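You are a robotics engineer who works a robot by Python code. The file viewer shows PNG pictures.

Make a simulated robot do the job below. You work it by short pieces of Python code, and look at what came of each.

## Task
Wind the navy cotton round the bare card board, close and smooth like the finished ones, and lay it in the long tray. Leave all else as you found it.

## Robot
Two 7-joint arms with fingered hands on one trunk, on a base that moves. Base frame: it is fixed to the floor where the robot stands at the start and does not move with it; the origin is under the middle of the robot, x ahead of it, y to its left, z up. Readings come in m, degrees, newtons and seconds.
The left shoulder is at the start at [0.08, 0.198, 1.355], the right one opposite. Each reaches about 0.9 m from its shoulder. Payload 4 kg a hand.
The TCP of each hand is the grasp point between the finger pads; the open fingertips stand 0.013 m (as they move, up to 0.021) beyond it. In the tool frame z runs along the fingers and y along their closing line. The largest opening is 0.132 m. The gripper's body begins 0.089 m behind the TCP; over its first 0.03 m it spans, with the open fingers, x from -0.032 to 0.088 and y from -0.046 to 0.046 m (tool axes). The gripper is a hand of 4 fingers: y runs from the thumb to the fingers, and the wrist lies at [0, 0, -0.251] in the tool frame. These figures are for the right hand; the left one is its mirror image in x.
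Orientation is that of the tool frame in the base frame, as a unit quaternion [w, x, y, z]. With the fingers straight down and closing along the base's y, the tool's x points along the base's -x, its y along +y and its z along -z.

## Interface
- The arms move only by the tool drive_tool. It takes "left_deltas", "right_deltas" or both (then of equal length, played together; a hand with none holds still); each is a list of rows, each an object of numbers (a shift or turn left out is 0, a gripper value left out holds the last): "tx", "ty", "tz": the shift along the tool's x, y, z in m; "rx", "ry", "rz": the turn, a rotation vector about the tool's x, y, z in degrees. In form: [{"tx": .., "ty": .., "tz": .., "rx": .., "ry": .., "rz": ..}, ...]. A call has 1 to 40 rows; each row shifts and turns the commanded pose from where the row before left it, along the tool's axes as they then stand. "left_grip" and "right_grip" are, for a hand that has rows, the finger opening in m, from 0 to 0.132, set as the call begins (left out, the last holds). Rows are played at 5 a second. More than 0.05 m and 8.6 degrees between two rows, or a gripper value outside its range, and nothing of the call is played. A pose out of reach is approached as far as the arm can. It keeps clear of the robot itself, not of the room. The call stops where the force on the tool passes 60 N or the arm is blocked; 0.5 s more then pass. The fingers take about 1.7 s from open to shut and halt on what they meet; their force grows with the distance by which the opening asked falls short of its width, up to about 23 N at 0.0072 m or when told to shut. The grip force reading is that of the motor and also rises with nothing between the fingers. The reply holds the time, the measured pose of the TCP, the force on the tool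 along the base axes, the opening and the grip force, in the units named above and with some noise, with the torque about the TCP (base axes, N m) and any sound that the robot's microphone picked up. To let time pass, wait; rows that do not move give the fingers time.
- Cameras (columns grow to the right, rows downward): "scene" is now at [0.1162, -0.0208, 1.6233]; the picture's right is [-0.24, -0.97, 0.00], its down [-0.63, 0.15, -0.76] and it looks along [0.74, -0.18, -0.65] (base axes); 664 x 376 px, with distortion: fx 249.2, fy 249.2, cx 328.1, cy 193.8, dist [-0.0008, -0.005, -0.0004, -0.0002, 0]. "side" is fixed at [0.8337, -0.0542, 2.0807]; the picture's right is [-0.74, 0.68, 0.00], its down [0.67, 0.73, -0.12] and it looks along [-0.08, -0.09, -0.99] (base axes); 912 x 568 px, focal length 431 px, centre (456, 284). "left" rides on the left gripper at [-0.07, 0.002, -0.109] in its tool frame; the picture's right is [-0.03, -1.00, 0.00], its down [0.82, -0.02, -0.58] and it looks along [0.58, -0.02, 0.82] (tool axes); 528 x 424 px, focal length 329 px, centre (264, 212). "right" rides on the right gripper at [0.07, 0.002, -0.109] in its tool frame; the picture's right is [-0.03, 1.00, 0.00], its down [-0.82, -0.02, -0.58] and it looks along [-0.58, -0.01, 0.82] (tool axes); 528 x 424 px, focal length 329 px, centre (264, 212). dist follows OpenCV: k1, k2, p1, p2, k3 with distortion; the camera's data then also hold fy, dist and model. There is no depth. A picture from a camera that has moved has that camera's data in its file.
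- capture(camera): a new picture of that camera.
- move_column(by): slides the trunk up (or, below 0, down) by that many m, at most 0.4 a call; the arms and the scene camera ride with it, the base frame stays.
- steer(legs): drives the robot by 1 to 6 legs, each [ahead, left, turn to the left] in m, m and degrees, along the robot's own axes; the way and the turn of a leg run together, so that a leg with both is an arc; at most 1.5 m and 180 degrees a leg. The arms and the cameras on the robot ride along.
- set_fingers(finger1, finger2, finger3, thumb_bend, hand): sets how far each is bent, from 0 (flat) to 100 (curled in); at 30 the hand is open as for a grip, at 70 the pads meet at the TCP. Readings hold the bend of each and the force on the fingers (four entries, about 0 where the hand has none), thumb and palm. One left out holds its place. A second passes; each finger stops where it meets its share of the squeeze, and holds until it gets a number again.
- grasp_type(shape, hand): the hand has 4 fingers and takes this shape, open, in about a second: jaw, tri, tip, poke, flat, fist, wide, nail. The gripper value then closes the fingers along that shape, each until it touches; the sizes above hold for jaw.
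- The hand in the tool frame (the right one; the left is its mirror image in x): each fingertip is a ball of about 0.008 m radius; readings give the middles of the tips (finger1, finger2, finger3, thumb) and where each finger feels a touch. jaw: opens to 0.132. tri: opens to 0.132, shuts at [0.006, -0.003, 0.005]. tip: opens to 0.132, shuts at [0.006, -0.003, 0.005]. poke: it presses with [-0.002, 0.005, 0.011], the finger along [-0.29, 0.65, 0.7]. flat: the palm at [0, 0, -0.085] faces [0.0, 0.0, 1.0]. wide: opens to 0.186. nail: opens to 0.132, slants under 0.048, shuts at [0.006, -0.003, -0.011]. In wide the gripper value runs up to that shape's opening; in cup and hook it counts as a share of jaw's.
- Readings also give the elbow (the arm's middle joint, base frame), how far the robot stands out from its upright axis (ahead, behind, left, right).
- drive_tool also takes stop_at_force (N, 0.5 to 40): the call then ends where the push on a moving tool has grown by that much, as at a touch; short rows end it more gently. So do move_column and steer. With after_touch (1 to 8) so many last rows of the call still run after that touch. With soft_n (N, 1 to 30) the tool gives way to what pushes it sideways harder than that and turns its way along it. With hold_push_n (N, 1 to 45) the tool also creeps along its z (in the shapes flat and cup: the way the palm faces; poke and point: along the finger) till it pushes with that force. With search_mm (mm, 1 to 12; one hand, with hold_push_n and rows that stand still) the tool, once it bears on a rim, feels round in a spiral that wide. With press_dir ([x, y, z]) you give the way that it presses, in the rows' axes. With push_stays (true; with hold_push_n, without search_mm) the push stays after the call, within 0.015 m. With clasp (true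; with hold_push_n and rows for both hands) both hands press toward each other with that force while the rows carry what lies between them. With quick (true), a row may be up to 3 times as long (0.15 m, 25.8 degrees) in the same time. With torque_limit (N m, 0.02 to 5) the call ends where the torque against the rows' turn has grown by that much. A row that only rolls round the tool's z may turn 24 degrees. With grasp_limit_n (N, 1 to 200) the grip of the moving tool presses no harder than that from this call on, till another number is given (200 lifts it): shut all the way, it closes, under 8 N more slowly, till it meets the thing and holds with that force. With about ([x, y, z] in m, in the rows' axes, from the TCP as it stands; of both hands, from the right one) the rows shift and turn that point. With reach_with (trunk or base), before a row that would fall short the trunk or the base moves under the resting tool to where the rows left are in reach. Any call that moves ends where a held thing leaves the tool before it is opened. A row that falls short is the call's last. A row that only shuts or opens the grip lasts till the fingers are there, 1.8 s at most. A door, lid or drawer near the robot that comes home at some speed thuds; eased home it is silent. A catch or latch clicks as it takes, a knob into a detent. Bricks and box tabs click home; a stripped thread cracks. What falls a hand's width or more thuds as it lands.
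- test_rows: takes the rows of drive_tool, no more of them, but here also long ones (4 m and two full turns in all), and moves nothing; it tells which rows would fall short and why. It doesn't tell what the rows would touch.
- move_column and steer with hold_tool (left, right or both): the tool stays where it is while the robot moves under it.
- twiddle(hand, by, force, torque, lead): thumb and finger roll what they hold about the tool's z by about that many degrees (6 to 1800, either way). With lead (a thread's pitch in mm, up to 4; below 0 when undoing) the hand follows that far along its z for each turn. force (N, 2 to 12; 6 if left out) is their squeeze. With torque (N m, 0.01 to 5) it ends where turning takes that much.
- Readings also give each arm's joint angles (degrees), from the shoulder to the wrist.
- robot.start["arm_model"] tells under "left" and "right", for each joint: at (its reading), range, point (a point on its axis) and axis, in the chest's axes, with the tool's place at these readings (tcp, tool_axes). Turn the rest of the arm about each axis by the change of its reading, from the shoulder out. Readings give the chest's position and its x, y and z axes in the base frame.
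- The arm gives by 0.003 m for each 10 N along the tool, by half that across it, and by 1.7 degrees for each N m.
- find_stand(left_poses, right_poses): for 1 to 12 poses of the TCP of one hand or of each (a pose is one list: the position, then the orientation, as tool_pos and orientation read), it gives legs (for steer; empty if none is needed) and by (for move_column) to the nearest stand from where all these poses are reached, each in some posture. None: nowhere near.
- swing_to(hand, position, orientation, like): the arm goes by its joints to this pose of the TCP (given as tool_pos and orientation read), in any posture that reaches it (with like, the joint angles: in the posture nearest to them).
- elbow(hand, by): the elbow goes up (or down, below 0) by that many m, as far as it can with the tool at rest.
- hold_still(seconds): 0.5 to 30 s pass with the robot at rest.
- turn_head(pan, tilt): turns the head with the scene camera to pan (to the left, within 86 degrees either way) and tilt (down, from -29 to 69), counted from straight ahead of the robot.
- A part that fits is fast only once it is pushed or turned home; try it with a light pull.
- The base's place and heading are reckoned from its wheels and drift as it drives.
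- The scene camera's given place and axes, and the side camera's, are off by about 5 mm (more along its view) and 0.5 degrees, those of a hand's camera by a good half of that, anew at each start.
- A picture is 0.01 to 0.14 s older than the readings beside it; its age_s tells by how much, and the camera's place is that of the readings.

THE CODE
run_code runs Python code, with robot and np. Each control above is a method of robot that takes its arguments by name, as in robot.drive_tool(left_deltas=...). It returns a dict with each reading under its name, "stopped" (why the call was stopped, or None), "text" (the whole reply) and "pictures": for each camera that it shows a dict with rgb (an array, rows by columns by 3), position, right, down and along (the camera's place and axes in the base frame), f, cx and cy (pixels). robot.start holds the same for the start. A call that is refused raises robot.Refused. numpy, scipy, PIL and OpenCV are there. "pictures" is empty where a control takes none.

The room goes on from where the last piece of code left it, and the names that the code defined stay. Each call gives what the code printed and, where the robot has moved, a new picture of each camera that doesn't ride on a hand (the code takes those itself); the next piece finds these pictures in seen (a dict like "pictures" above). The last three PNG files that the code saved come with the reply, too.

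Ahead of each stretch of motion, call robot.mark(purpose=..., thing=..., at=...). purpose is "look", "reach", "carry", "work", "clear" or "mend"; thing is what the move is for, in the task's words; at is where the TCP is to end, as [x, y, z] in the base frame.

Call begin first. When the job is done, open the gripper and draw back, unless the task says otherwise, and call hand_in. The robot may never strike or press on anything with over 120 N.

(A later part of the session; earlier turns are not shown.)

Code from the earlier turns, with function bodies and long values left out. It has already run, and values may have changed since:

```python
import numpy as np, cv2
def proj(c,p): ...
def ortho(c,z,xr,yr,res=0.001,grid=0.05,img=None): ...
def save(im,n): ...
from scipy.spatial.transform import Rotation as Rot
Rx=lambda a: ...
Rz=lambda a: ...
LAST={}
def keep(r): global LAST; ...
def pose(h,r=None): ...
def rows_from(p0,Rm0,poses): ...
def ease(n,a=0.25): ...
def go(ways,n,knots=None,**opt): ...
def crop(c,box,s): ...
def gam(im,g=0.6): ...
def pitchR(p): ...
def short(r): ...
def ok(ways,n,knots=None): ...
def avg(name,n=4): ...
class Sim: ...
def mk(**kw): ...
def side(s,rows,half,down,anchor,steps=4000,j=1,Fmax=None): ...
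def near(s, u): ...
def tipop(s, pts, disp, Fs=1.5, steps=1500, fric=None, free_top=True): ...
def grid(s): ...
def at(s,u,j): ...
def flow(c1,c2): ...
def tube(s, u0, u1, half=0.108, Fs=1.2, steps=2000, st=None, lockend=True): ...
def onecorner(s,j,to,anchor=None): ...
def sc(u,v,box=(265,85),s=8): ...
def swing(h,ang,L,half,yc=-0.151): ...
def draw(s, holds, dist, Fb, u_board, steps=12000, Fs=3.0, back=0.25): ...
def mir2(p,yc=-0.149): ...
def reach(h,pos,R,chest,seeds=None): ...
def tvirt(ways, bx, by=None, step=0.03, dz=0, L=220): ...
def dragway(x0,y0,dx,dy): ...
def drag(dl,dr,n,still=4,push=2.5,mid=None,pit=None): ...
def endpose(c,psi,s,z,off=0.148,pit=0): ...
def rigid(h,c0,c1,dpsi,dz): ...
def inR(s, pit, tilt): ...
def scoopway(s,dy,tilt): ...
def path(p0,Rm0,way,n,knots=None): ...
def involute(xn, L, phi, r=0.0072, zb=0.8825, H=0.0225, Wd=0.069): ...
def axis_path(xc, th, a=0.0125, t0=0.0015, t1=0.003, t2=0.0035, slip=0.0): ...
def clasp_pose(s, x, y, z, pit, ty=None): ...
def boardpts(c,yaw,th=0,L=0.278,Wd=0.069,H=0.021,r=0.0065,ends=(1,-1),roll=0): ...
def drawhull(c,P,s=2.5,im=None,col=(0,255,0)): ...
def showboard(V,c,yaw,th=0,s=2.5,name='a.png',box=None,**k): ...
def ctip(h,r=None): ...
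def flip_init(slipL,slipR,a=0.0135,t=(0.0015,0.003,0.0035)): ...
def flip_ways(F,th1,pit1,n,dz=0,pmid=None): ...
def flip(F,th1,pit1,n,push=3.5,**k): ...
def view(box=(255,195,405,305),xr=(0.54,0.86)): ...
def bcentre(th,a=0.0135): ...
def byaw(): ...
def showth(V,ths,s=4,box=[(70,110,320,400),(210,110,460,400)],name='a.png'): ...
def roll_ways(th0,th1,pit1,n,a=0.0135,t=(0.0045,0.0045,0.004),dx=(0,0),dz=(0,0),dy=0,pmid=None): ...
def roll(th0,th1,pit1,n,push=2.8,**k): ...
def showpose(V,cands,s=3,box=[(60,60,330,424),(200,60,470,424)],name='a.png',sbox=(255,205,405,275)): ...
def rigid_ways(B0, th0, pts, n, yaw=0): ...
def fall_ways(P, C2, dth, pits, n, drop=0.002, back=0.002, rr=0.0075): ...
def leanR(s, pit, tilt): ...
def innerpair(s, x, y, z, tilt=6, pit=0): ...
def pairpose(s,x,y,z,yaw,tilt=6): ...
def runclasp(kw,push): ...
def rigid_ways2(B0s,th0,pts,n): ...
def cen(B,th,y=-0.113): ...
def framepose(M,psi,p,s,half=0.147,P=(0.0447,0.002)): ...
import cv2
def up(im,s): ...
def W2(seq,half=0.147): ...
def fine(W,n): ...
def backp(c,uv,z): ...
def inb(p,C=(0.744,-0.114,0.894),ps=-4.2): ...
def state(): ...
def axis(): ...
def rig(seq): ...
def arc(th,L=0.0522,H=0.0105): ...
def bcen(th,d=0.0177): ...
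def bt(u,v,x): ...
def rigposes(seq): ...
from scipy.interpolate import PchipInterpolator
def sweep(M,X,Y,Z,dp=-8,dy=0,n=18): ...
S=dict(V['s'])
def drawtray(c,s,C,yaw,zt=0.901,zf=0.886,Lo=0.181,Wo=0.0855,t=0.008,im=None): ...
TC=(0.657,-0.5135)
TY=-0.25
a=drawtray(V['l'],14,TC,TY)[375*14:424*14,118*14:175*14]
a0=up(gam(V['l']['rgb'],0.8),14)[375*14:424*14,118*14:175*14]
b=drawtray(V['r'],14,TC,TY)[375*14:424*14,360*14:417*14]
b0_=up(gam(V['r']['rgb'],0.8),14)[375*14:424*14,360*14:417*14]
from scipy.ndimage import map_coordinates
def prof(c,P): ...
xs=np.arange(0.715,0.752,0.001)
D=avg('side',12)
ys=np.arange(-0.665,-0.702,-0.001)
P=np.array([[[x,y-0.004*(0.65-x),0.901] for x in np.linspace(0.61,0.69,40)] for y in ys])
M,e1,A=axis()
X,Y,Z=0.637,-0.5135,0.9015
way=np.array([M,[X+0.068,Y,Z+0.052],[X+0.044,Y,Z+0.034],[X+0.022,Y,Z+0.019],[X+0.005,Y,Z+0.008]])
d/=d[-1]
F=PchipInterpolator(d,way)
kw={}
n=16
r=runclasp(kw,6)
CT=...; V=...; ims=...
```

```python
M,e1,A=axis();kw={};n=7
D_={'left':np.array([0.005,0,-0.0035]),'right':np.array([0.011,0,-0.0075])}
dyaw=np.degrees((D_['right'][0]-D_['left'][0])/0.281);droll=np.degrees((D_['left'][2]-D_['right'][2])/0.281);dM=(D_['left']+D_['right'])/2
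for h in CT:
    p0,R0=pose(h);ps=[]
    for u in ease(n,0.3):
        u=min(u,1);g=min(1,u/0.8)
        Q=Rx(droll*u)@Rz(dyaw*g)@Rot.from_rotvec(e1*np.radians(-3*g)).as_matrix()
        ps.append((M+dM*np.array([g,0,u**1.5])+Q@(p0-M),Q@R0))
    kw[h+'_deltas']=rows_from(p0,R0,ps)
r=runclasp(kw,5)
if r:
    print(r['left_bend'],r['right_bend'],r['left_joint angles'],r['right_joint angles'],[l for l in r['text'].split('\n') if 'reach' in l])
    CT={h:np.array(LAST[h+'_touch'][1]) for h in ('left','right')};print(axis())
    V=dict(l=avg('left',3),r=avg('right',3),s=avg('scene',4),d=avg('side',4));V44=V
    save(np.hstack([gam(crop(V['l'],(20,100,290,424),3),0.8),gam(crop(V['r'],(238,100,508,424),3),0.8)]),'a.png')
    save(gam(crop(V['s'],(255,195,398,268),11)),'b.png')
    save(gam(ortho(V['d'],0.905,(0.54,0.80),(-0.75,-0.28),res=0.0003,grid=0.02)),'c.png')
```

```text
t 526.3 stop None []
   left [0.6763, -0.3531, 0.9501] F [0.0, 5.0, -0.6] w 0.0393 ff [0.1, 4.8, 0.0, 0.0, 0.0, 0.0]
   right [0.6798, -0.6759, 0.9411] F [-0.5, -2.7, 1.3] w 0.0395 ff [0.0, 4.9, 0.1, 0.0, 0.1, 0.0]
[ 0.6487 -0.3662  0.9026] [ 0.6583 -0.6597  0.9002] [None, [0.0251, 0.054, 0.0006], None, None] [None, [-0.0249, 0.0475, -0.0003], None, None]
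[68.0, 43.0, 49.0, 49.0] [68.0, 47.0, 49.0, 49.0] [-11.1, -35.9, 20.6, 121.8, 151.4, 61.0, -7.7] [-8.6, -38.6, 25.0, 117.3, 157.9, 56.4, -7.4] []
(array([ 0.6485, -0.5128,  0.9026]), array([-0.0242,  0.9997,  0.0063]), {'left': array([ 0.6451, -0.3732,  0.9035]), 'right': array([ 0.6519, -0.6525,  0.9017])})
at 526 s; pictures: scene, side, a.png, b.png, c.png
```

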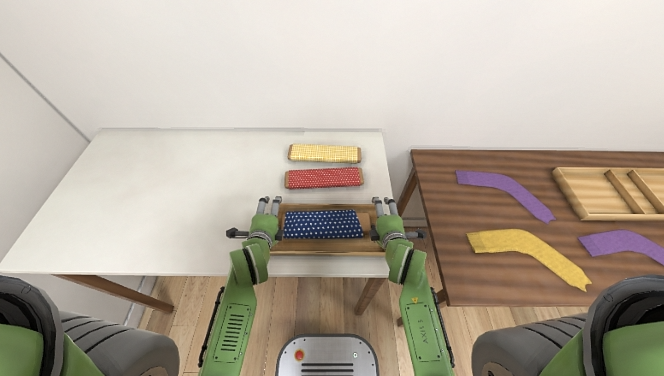

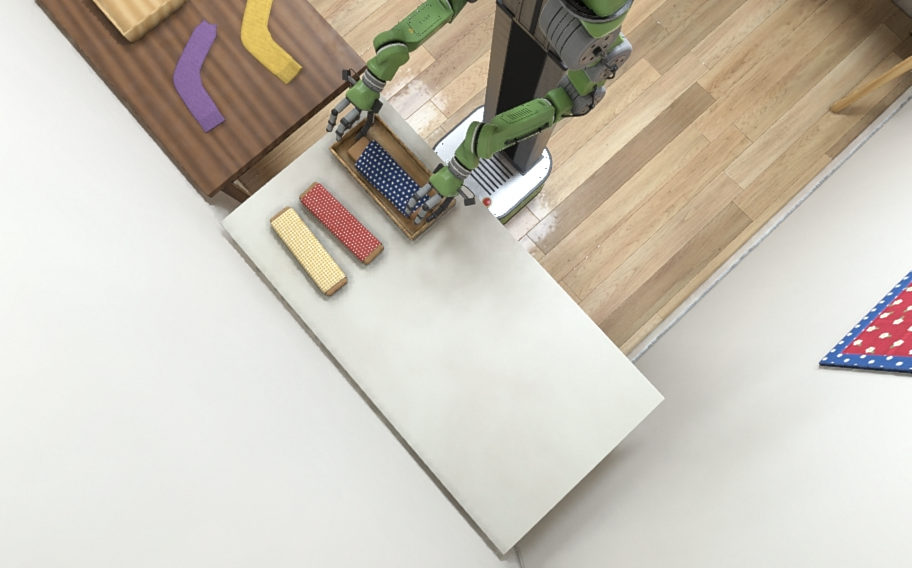

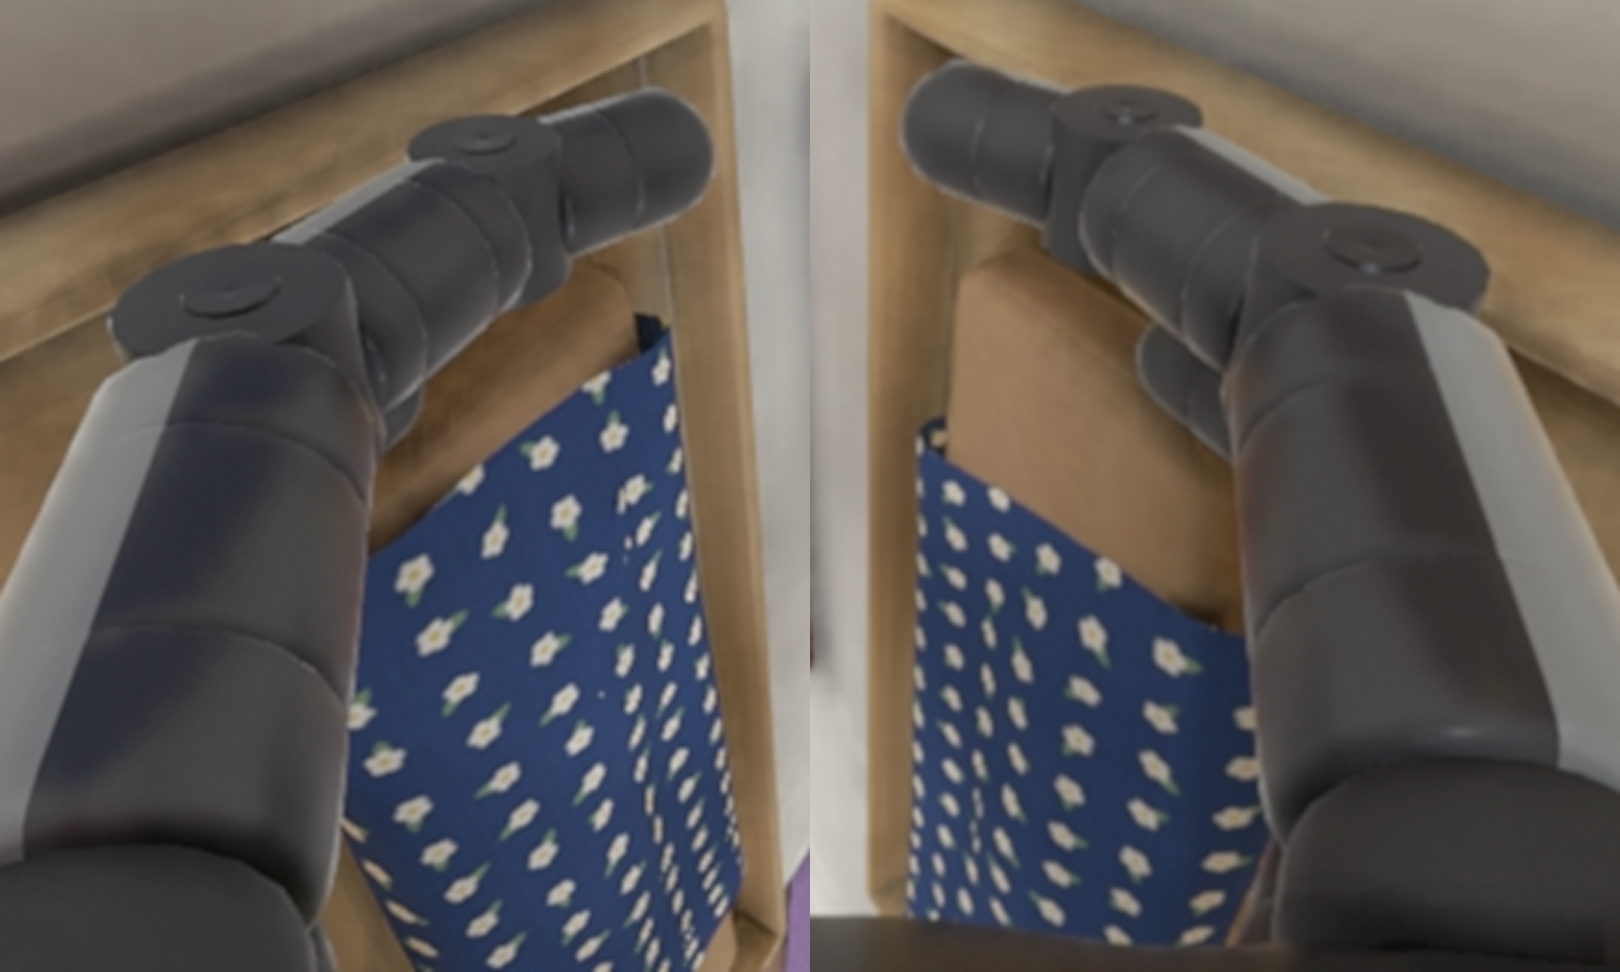

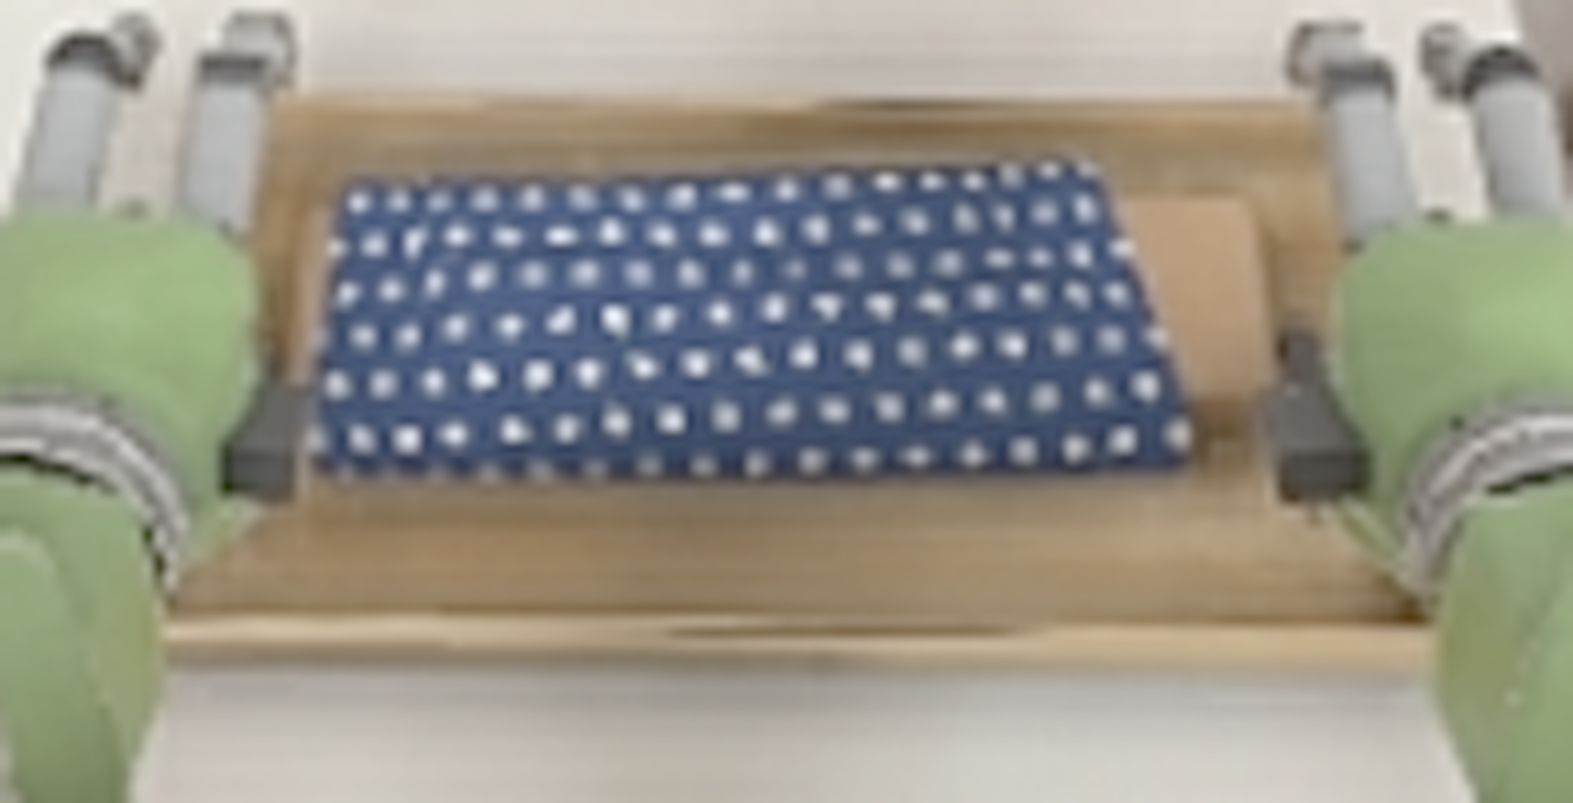

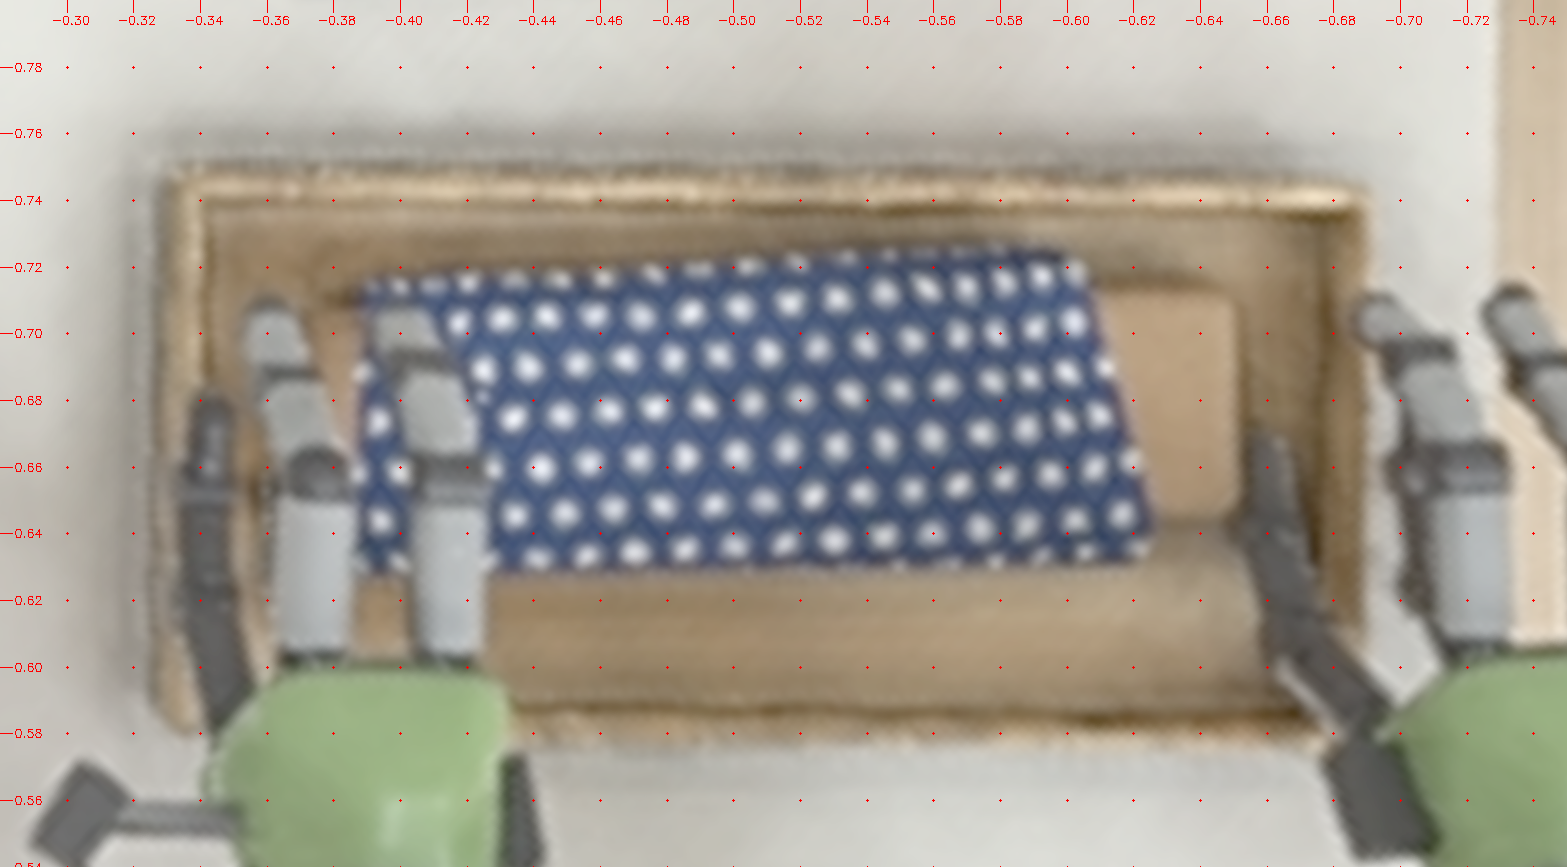

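```python
M,e1,A=axis();kw={}
robot.mark(purpose='clear',thing='wound navy bolt in the long tray',at=[0.672,-0.69,1.01])
for h,s in (('left',1),('right',-1)):
    p0,R0=pose(h)
    offs=[(0.003,0,0),(0.0055,0,0),(0.0065,0.002,0),(0.007,0.008,0),(0.0075,0.018,1),(0.009,0.031,3),(0.011,0.045,6),(0.013,0.057,9),(0.0145,0.065,11),(0.015,0.068,12)]
    ps=[]
    for o,z,dp in offs:
        Q=Rot.from_rotvec(e1*np.radians(dp)).as_matrix();ps.append((A[h]+s*o*e1+[0,0,z]+Q@(p0-A[h]),Q@R0))
    kw[h+'_deltas']=rows_from(p0,R0,ps)
t=robot.test_rows(**kw)['text'];print([l[:200] for l in t.split('\n') if 'fingertips' not in l])
if 'every row is in reach' in t:
    r=keep(robot.drive_tool(**kw));short(r);print(r['left_bend'],r['right_bend'],[l for l in r['text'].split('\n') if 'reach' in l or 'sound' in l])
    V=dict(l=avg('left',4),r=avg('right',4),s=avg('scene',6),d=avg('side',6));V45=V
    save(np.hstack([up(gam(V['l']['rgb'],0.8),1.7),up(gam(V['r']['rgb'],0.8),1.7)]),'a.png')
    save(gam(crop(V['s'],(255,160,398,268),11)),'b.png')
    save(gam(ortho(V['d'],0.905,(0.54,0.92),(-0.75,-0.28),res=0.0003,grid=0.02)),'c.png')
```

```text
['every row is in reach']
t 528.9 stop None []
   left [0.6867, -0.3402, 1.011] F [-0.7, 0.2, 0.4] w 0.0393 ff [0.0, 0.1, 0.0, 0.0, 0.1, 0.1]
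   right [0.6866, -0.6891, 1.0024] F [0.6, 0.7, 0.1] w 0.0395 ff [0.0, 0.0, 0.1, 0.1, 0.0, 0.0]
[68.0, 43.0, 49.0, 49.0] [68.0, 47.0, 49.0, 49.0] []
at 529 s; pictures: scene, side, a.png, b.png, c.png
```

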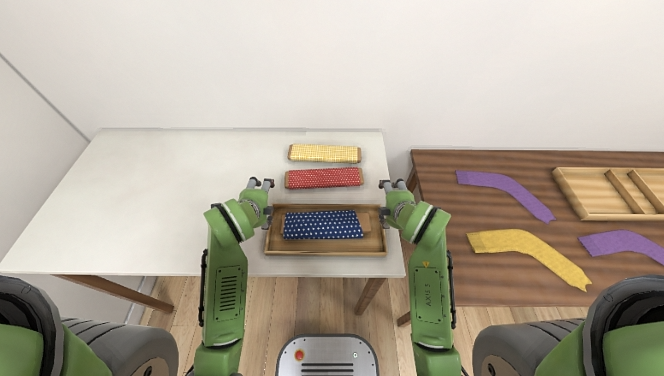

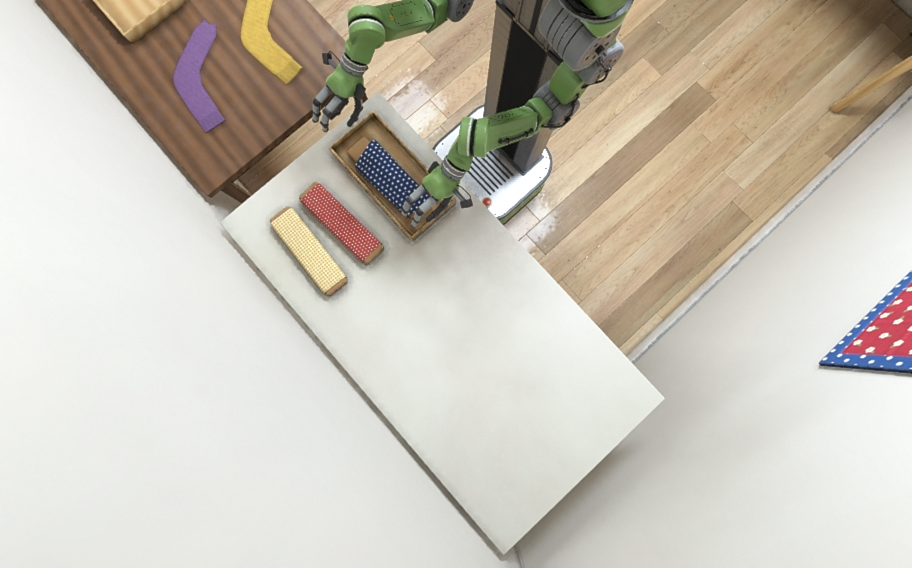

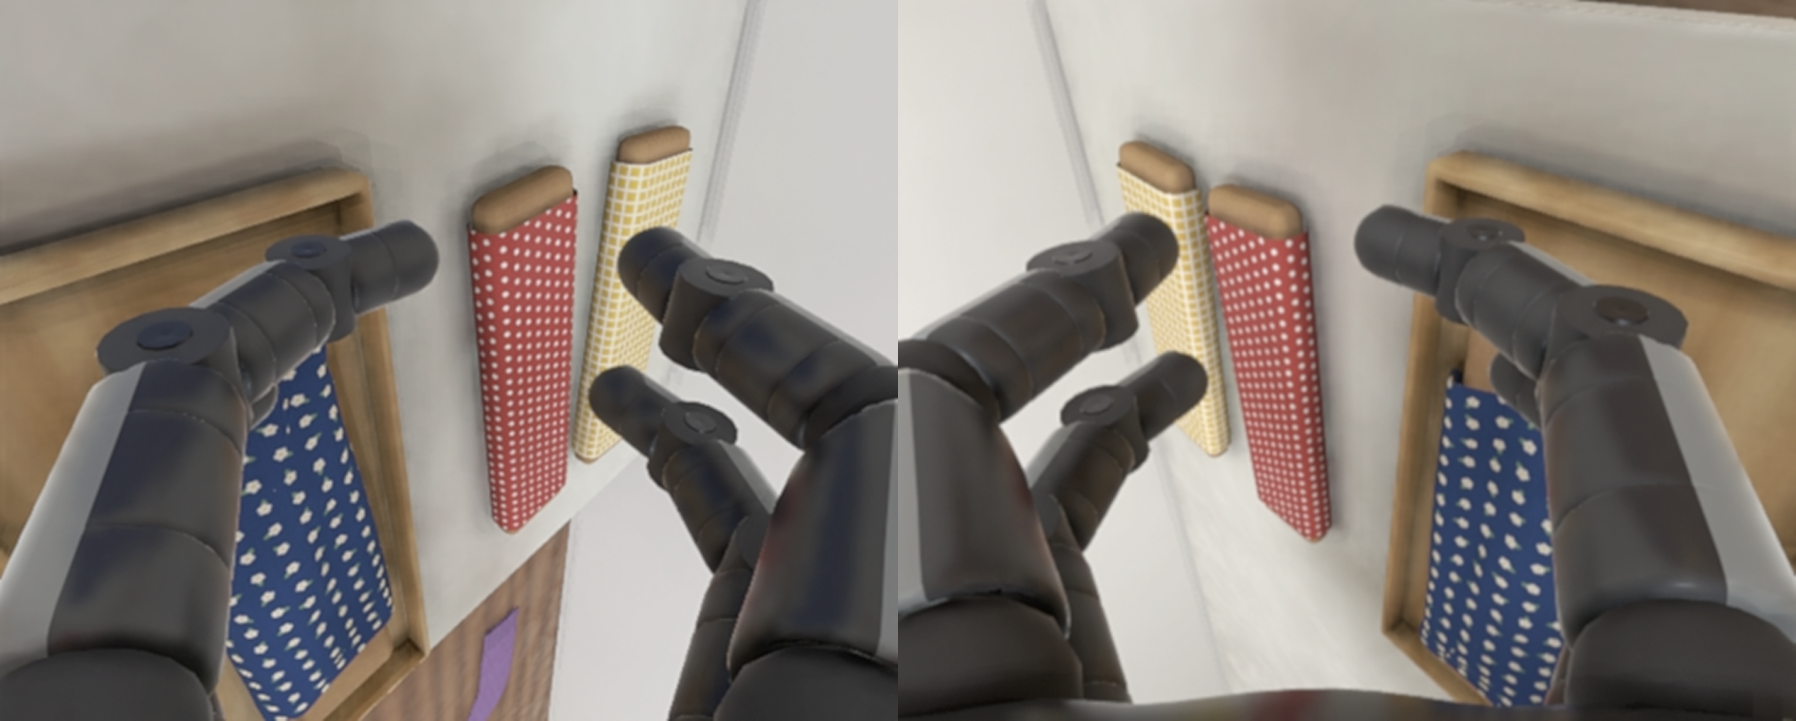

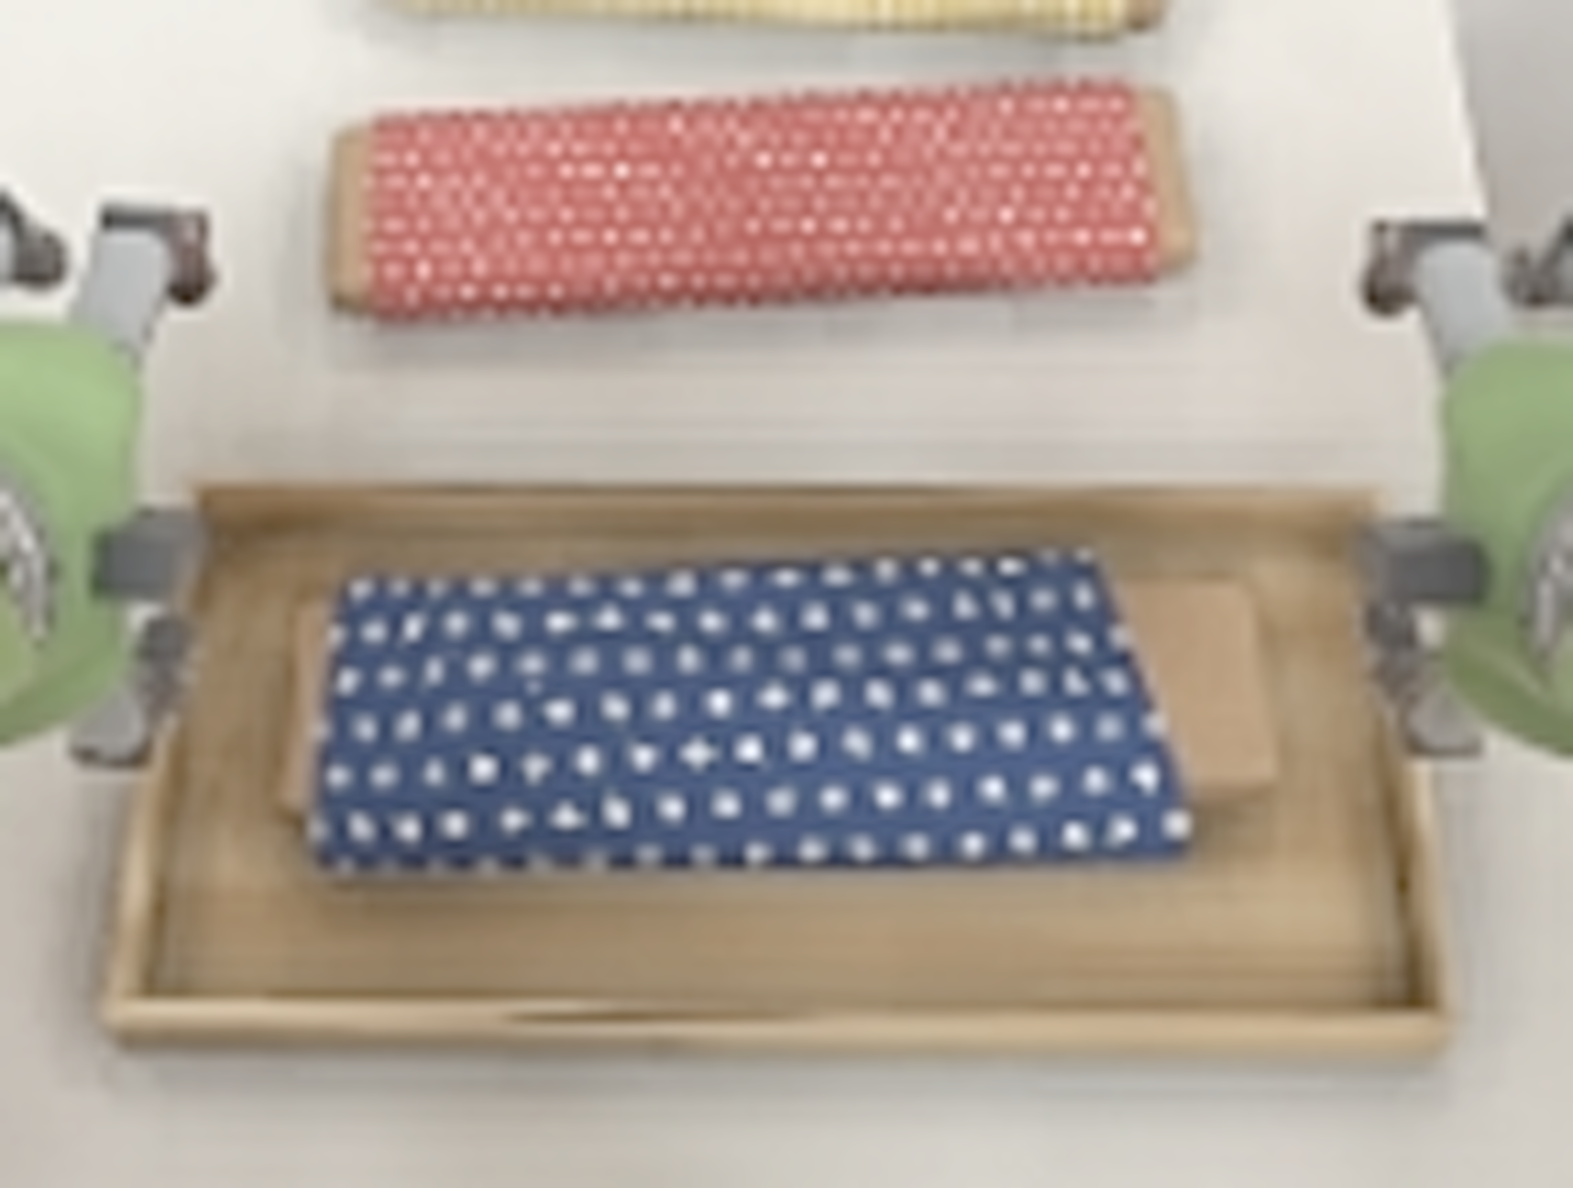

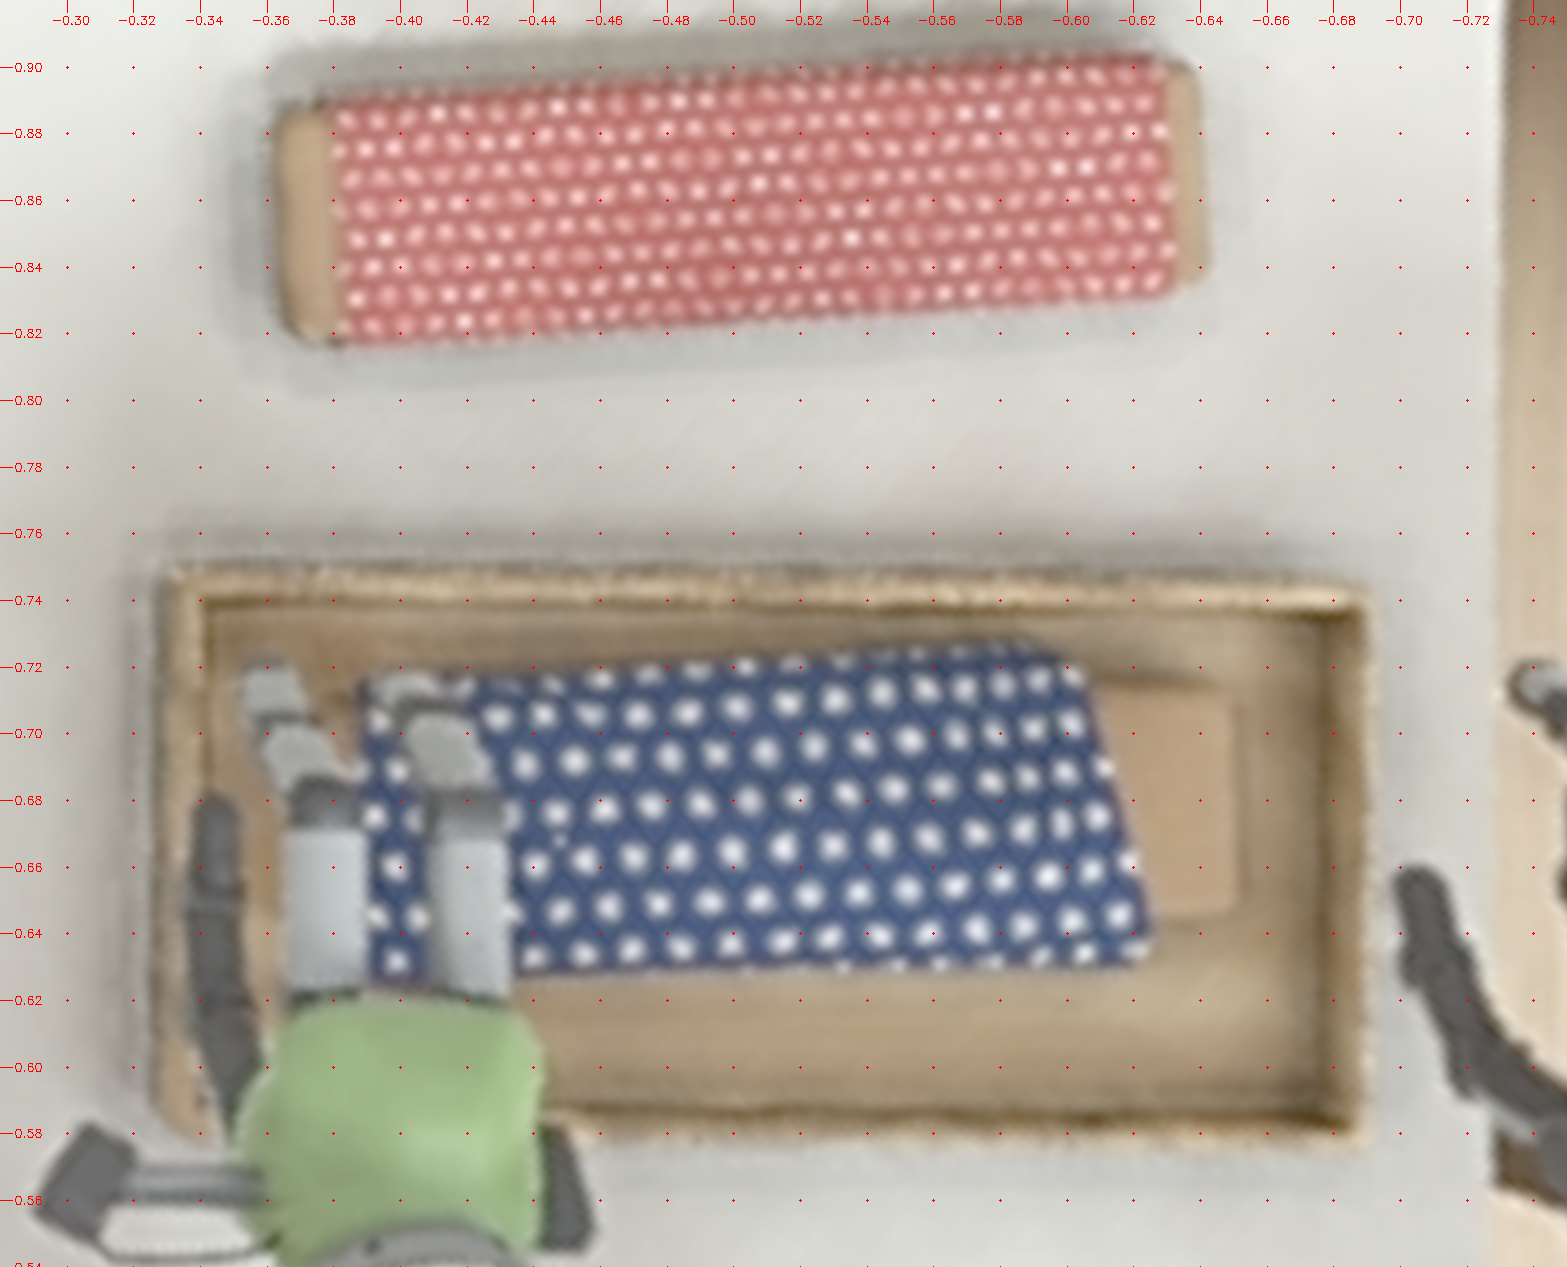

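```python
W={}
for h,s in (('left',1),('right',-1)):
    p0,R0=pose(h);W[h]=[(np.array([0.66,-0.5135+s*0.255,1.08]),pitchR(-35))]
robot.mark(purpose='clear',thing='wound navy bolt in the long tray',at=[0.66,-0.768,1.08])
if ok(W,8):
    r=go(W,8,left_grip=0.132,right_grip=0.132);short(r);print(r['left_bend'],r['right_bend'])
S_=avg('scene',8);D=avg('side',8)
save(gam(crop(S_,(235,130,420,280),8),0.8),'a.png')
D0=robot.start['pictures']['side']
save(np.vstack([ortho(D0,0.9,(0.45,1.1),(-1.3,0.3),res=0.001,grid=0.1),ortho(D,0.9,(0.45,1.1),(-1.3,0.3),res=0.001,grid=0.1)]),'b.png')
save(gam(ortho(D,0.905,(0.54,0.80),(-0.75,-0.28),res=0.0003,grid=0.02)),'c.png')
```

```text
t 531.0 stop None []
   left [0.6594, -0.2568, 1.0805] F [0.4, -0.1, 0.2] w 0.1314 ff [0.1, 0.1, 0.1, 0.1, 0.0, 0.0]
   right [0.6589, -0.7697, 1.0794] F [-0.6, -0.1, -0.1] w 0.131 ff [0.1, 0.0, 0.1, 0.1, 0.1, 0.0]
[30.0, 30.0, 30.0, 30.0] [30.0, 30.0, 30.0, 31.0]
at 531 s; pictures: scene, side, a.png, b.png, c.png
```

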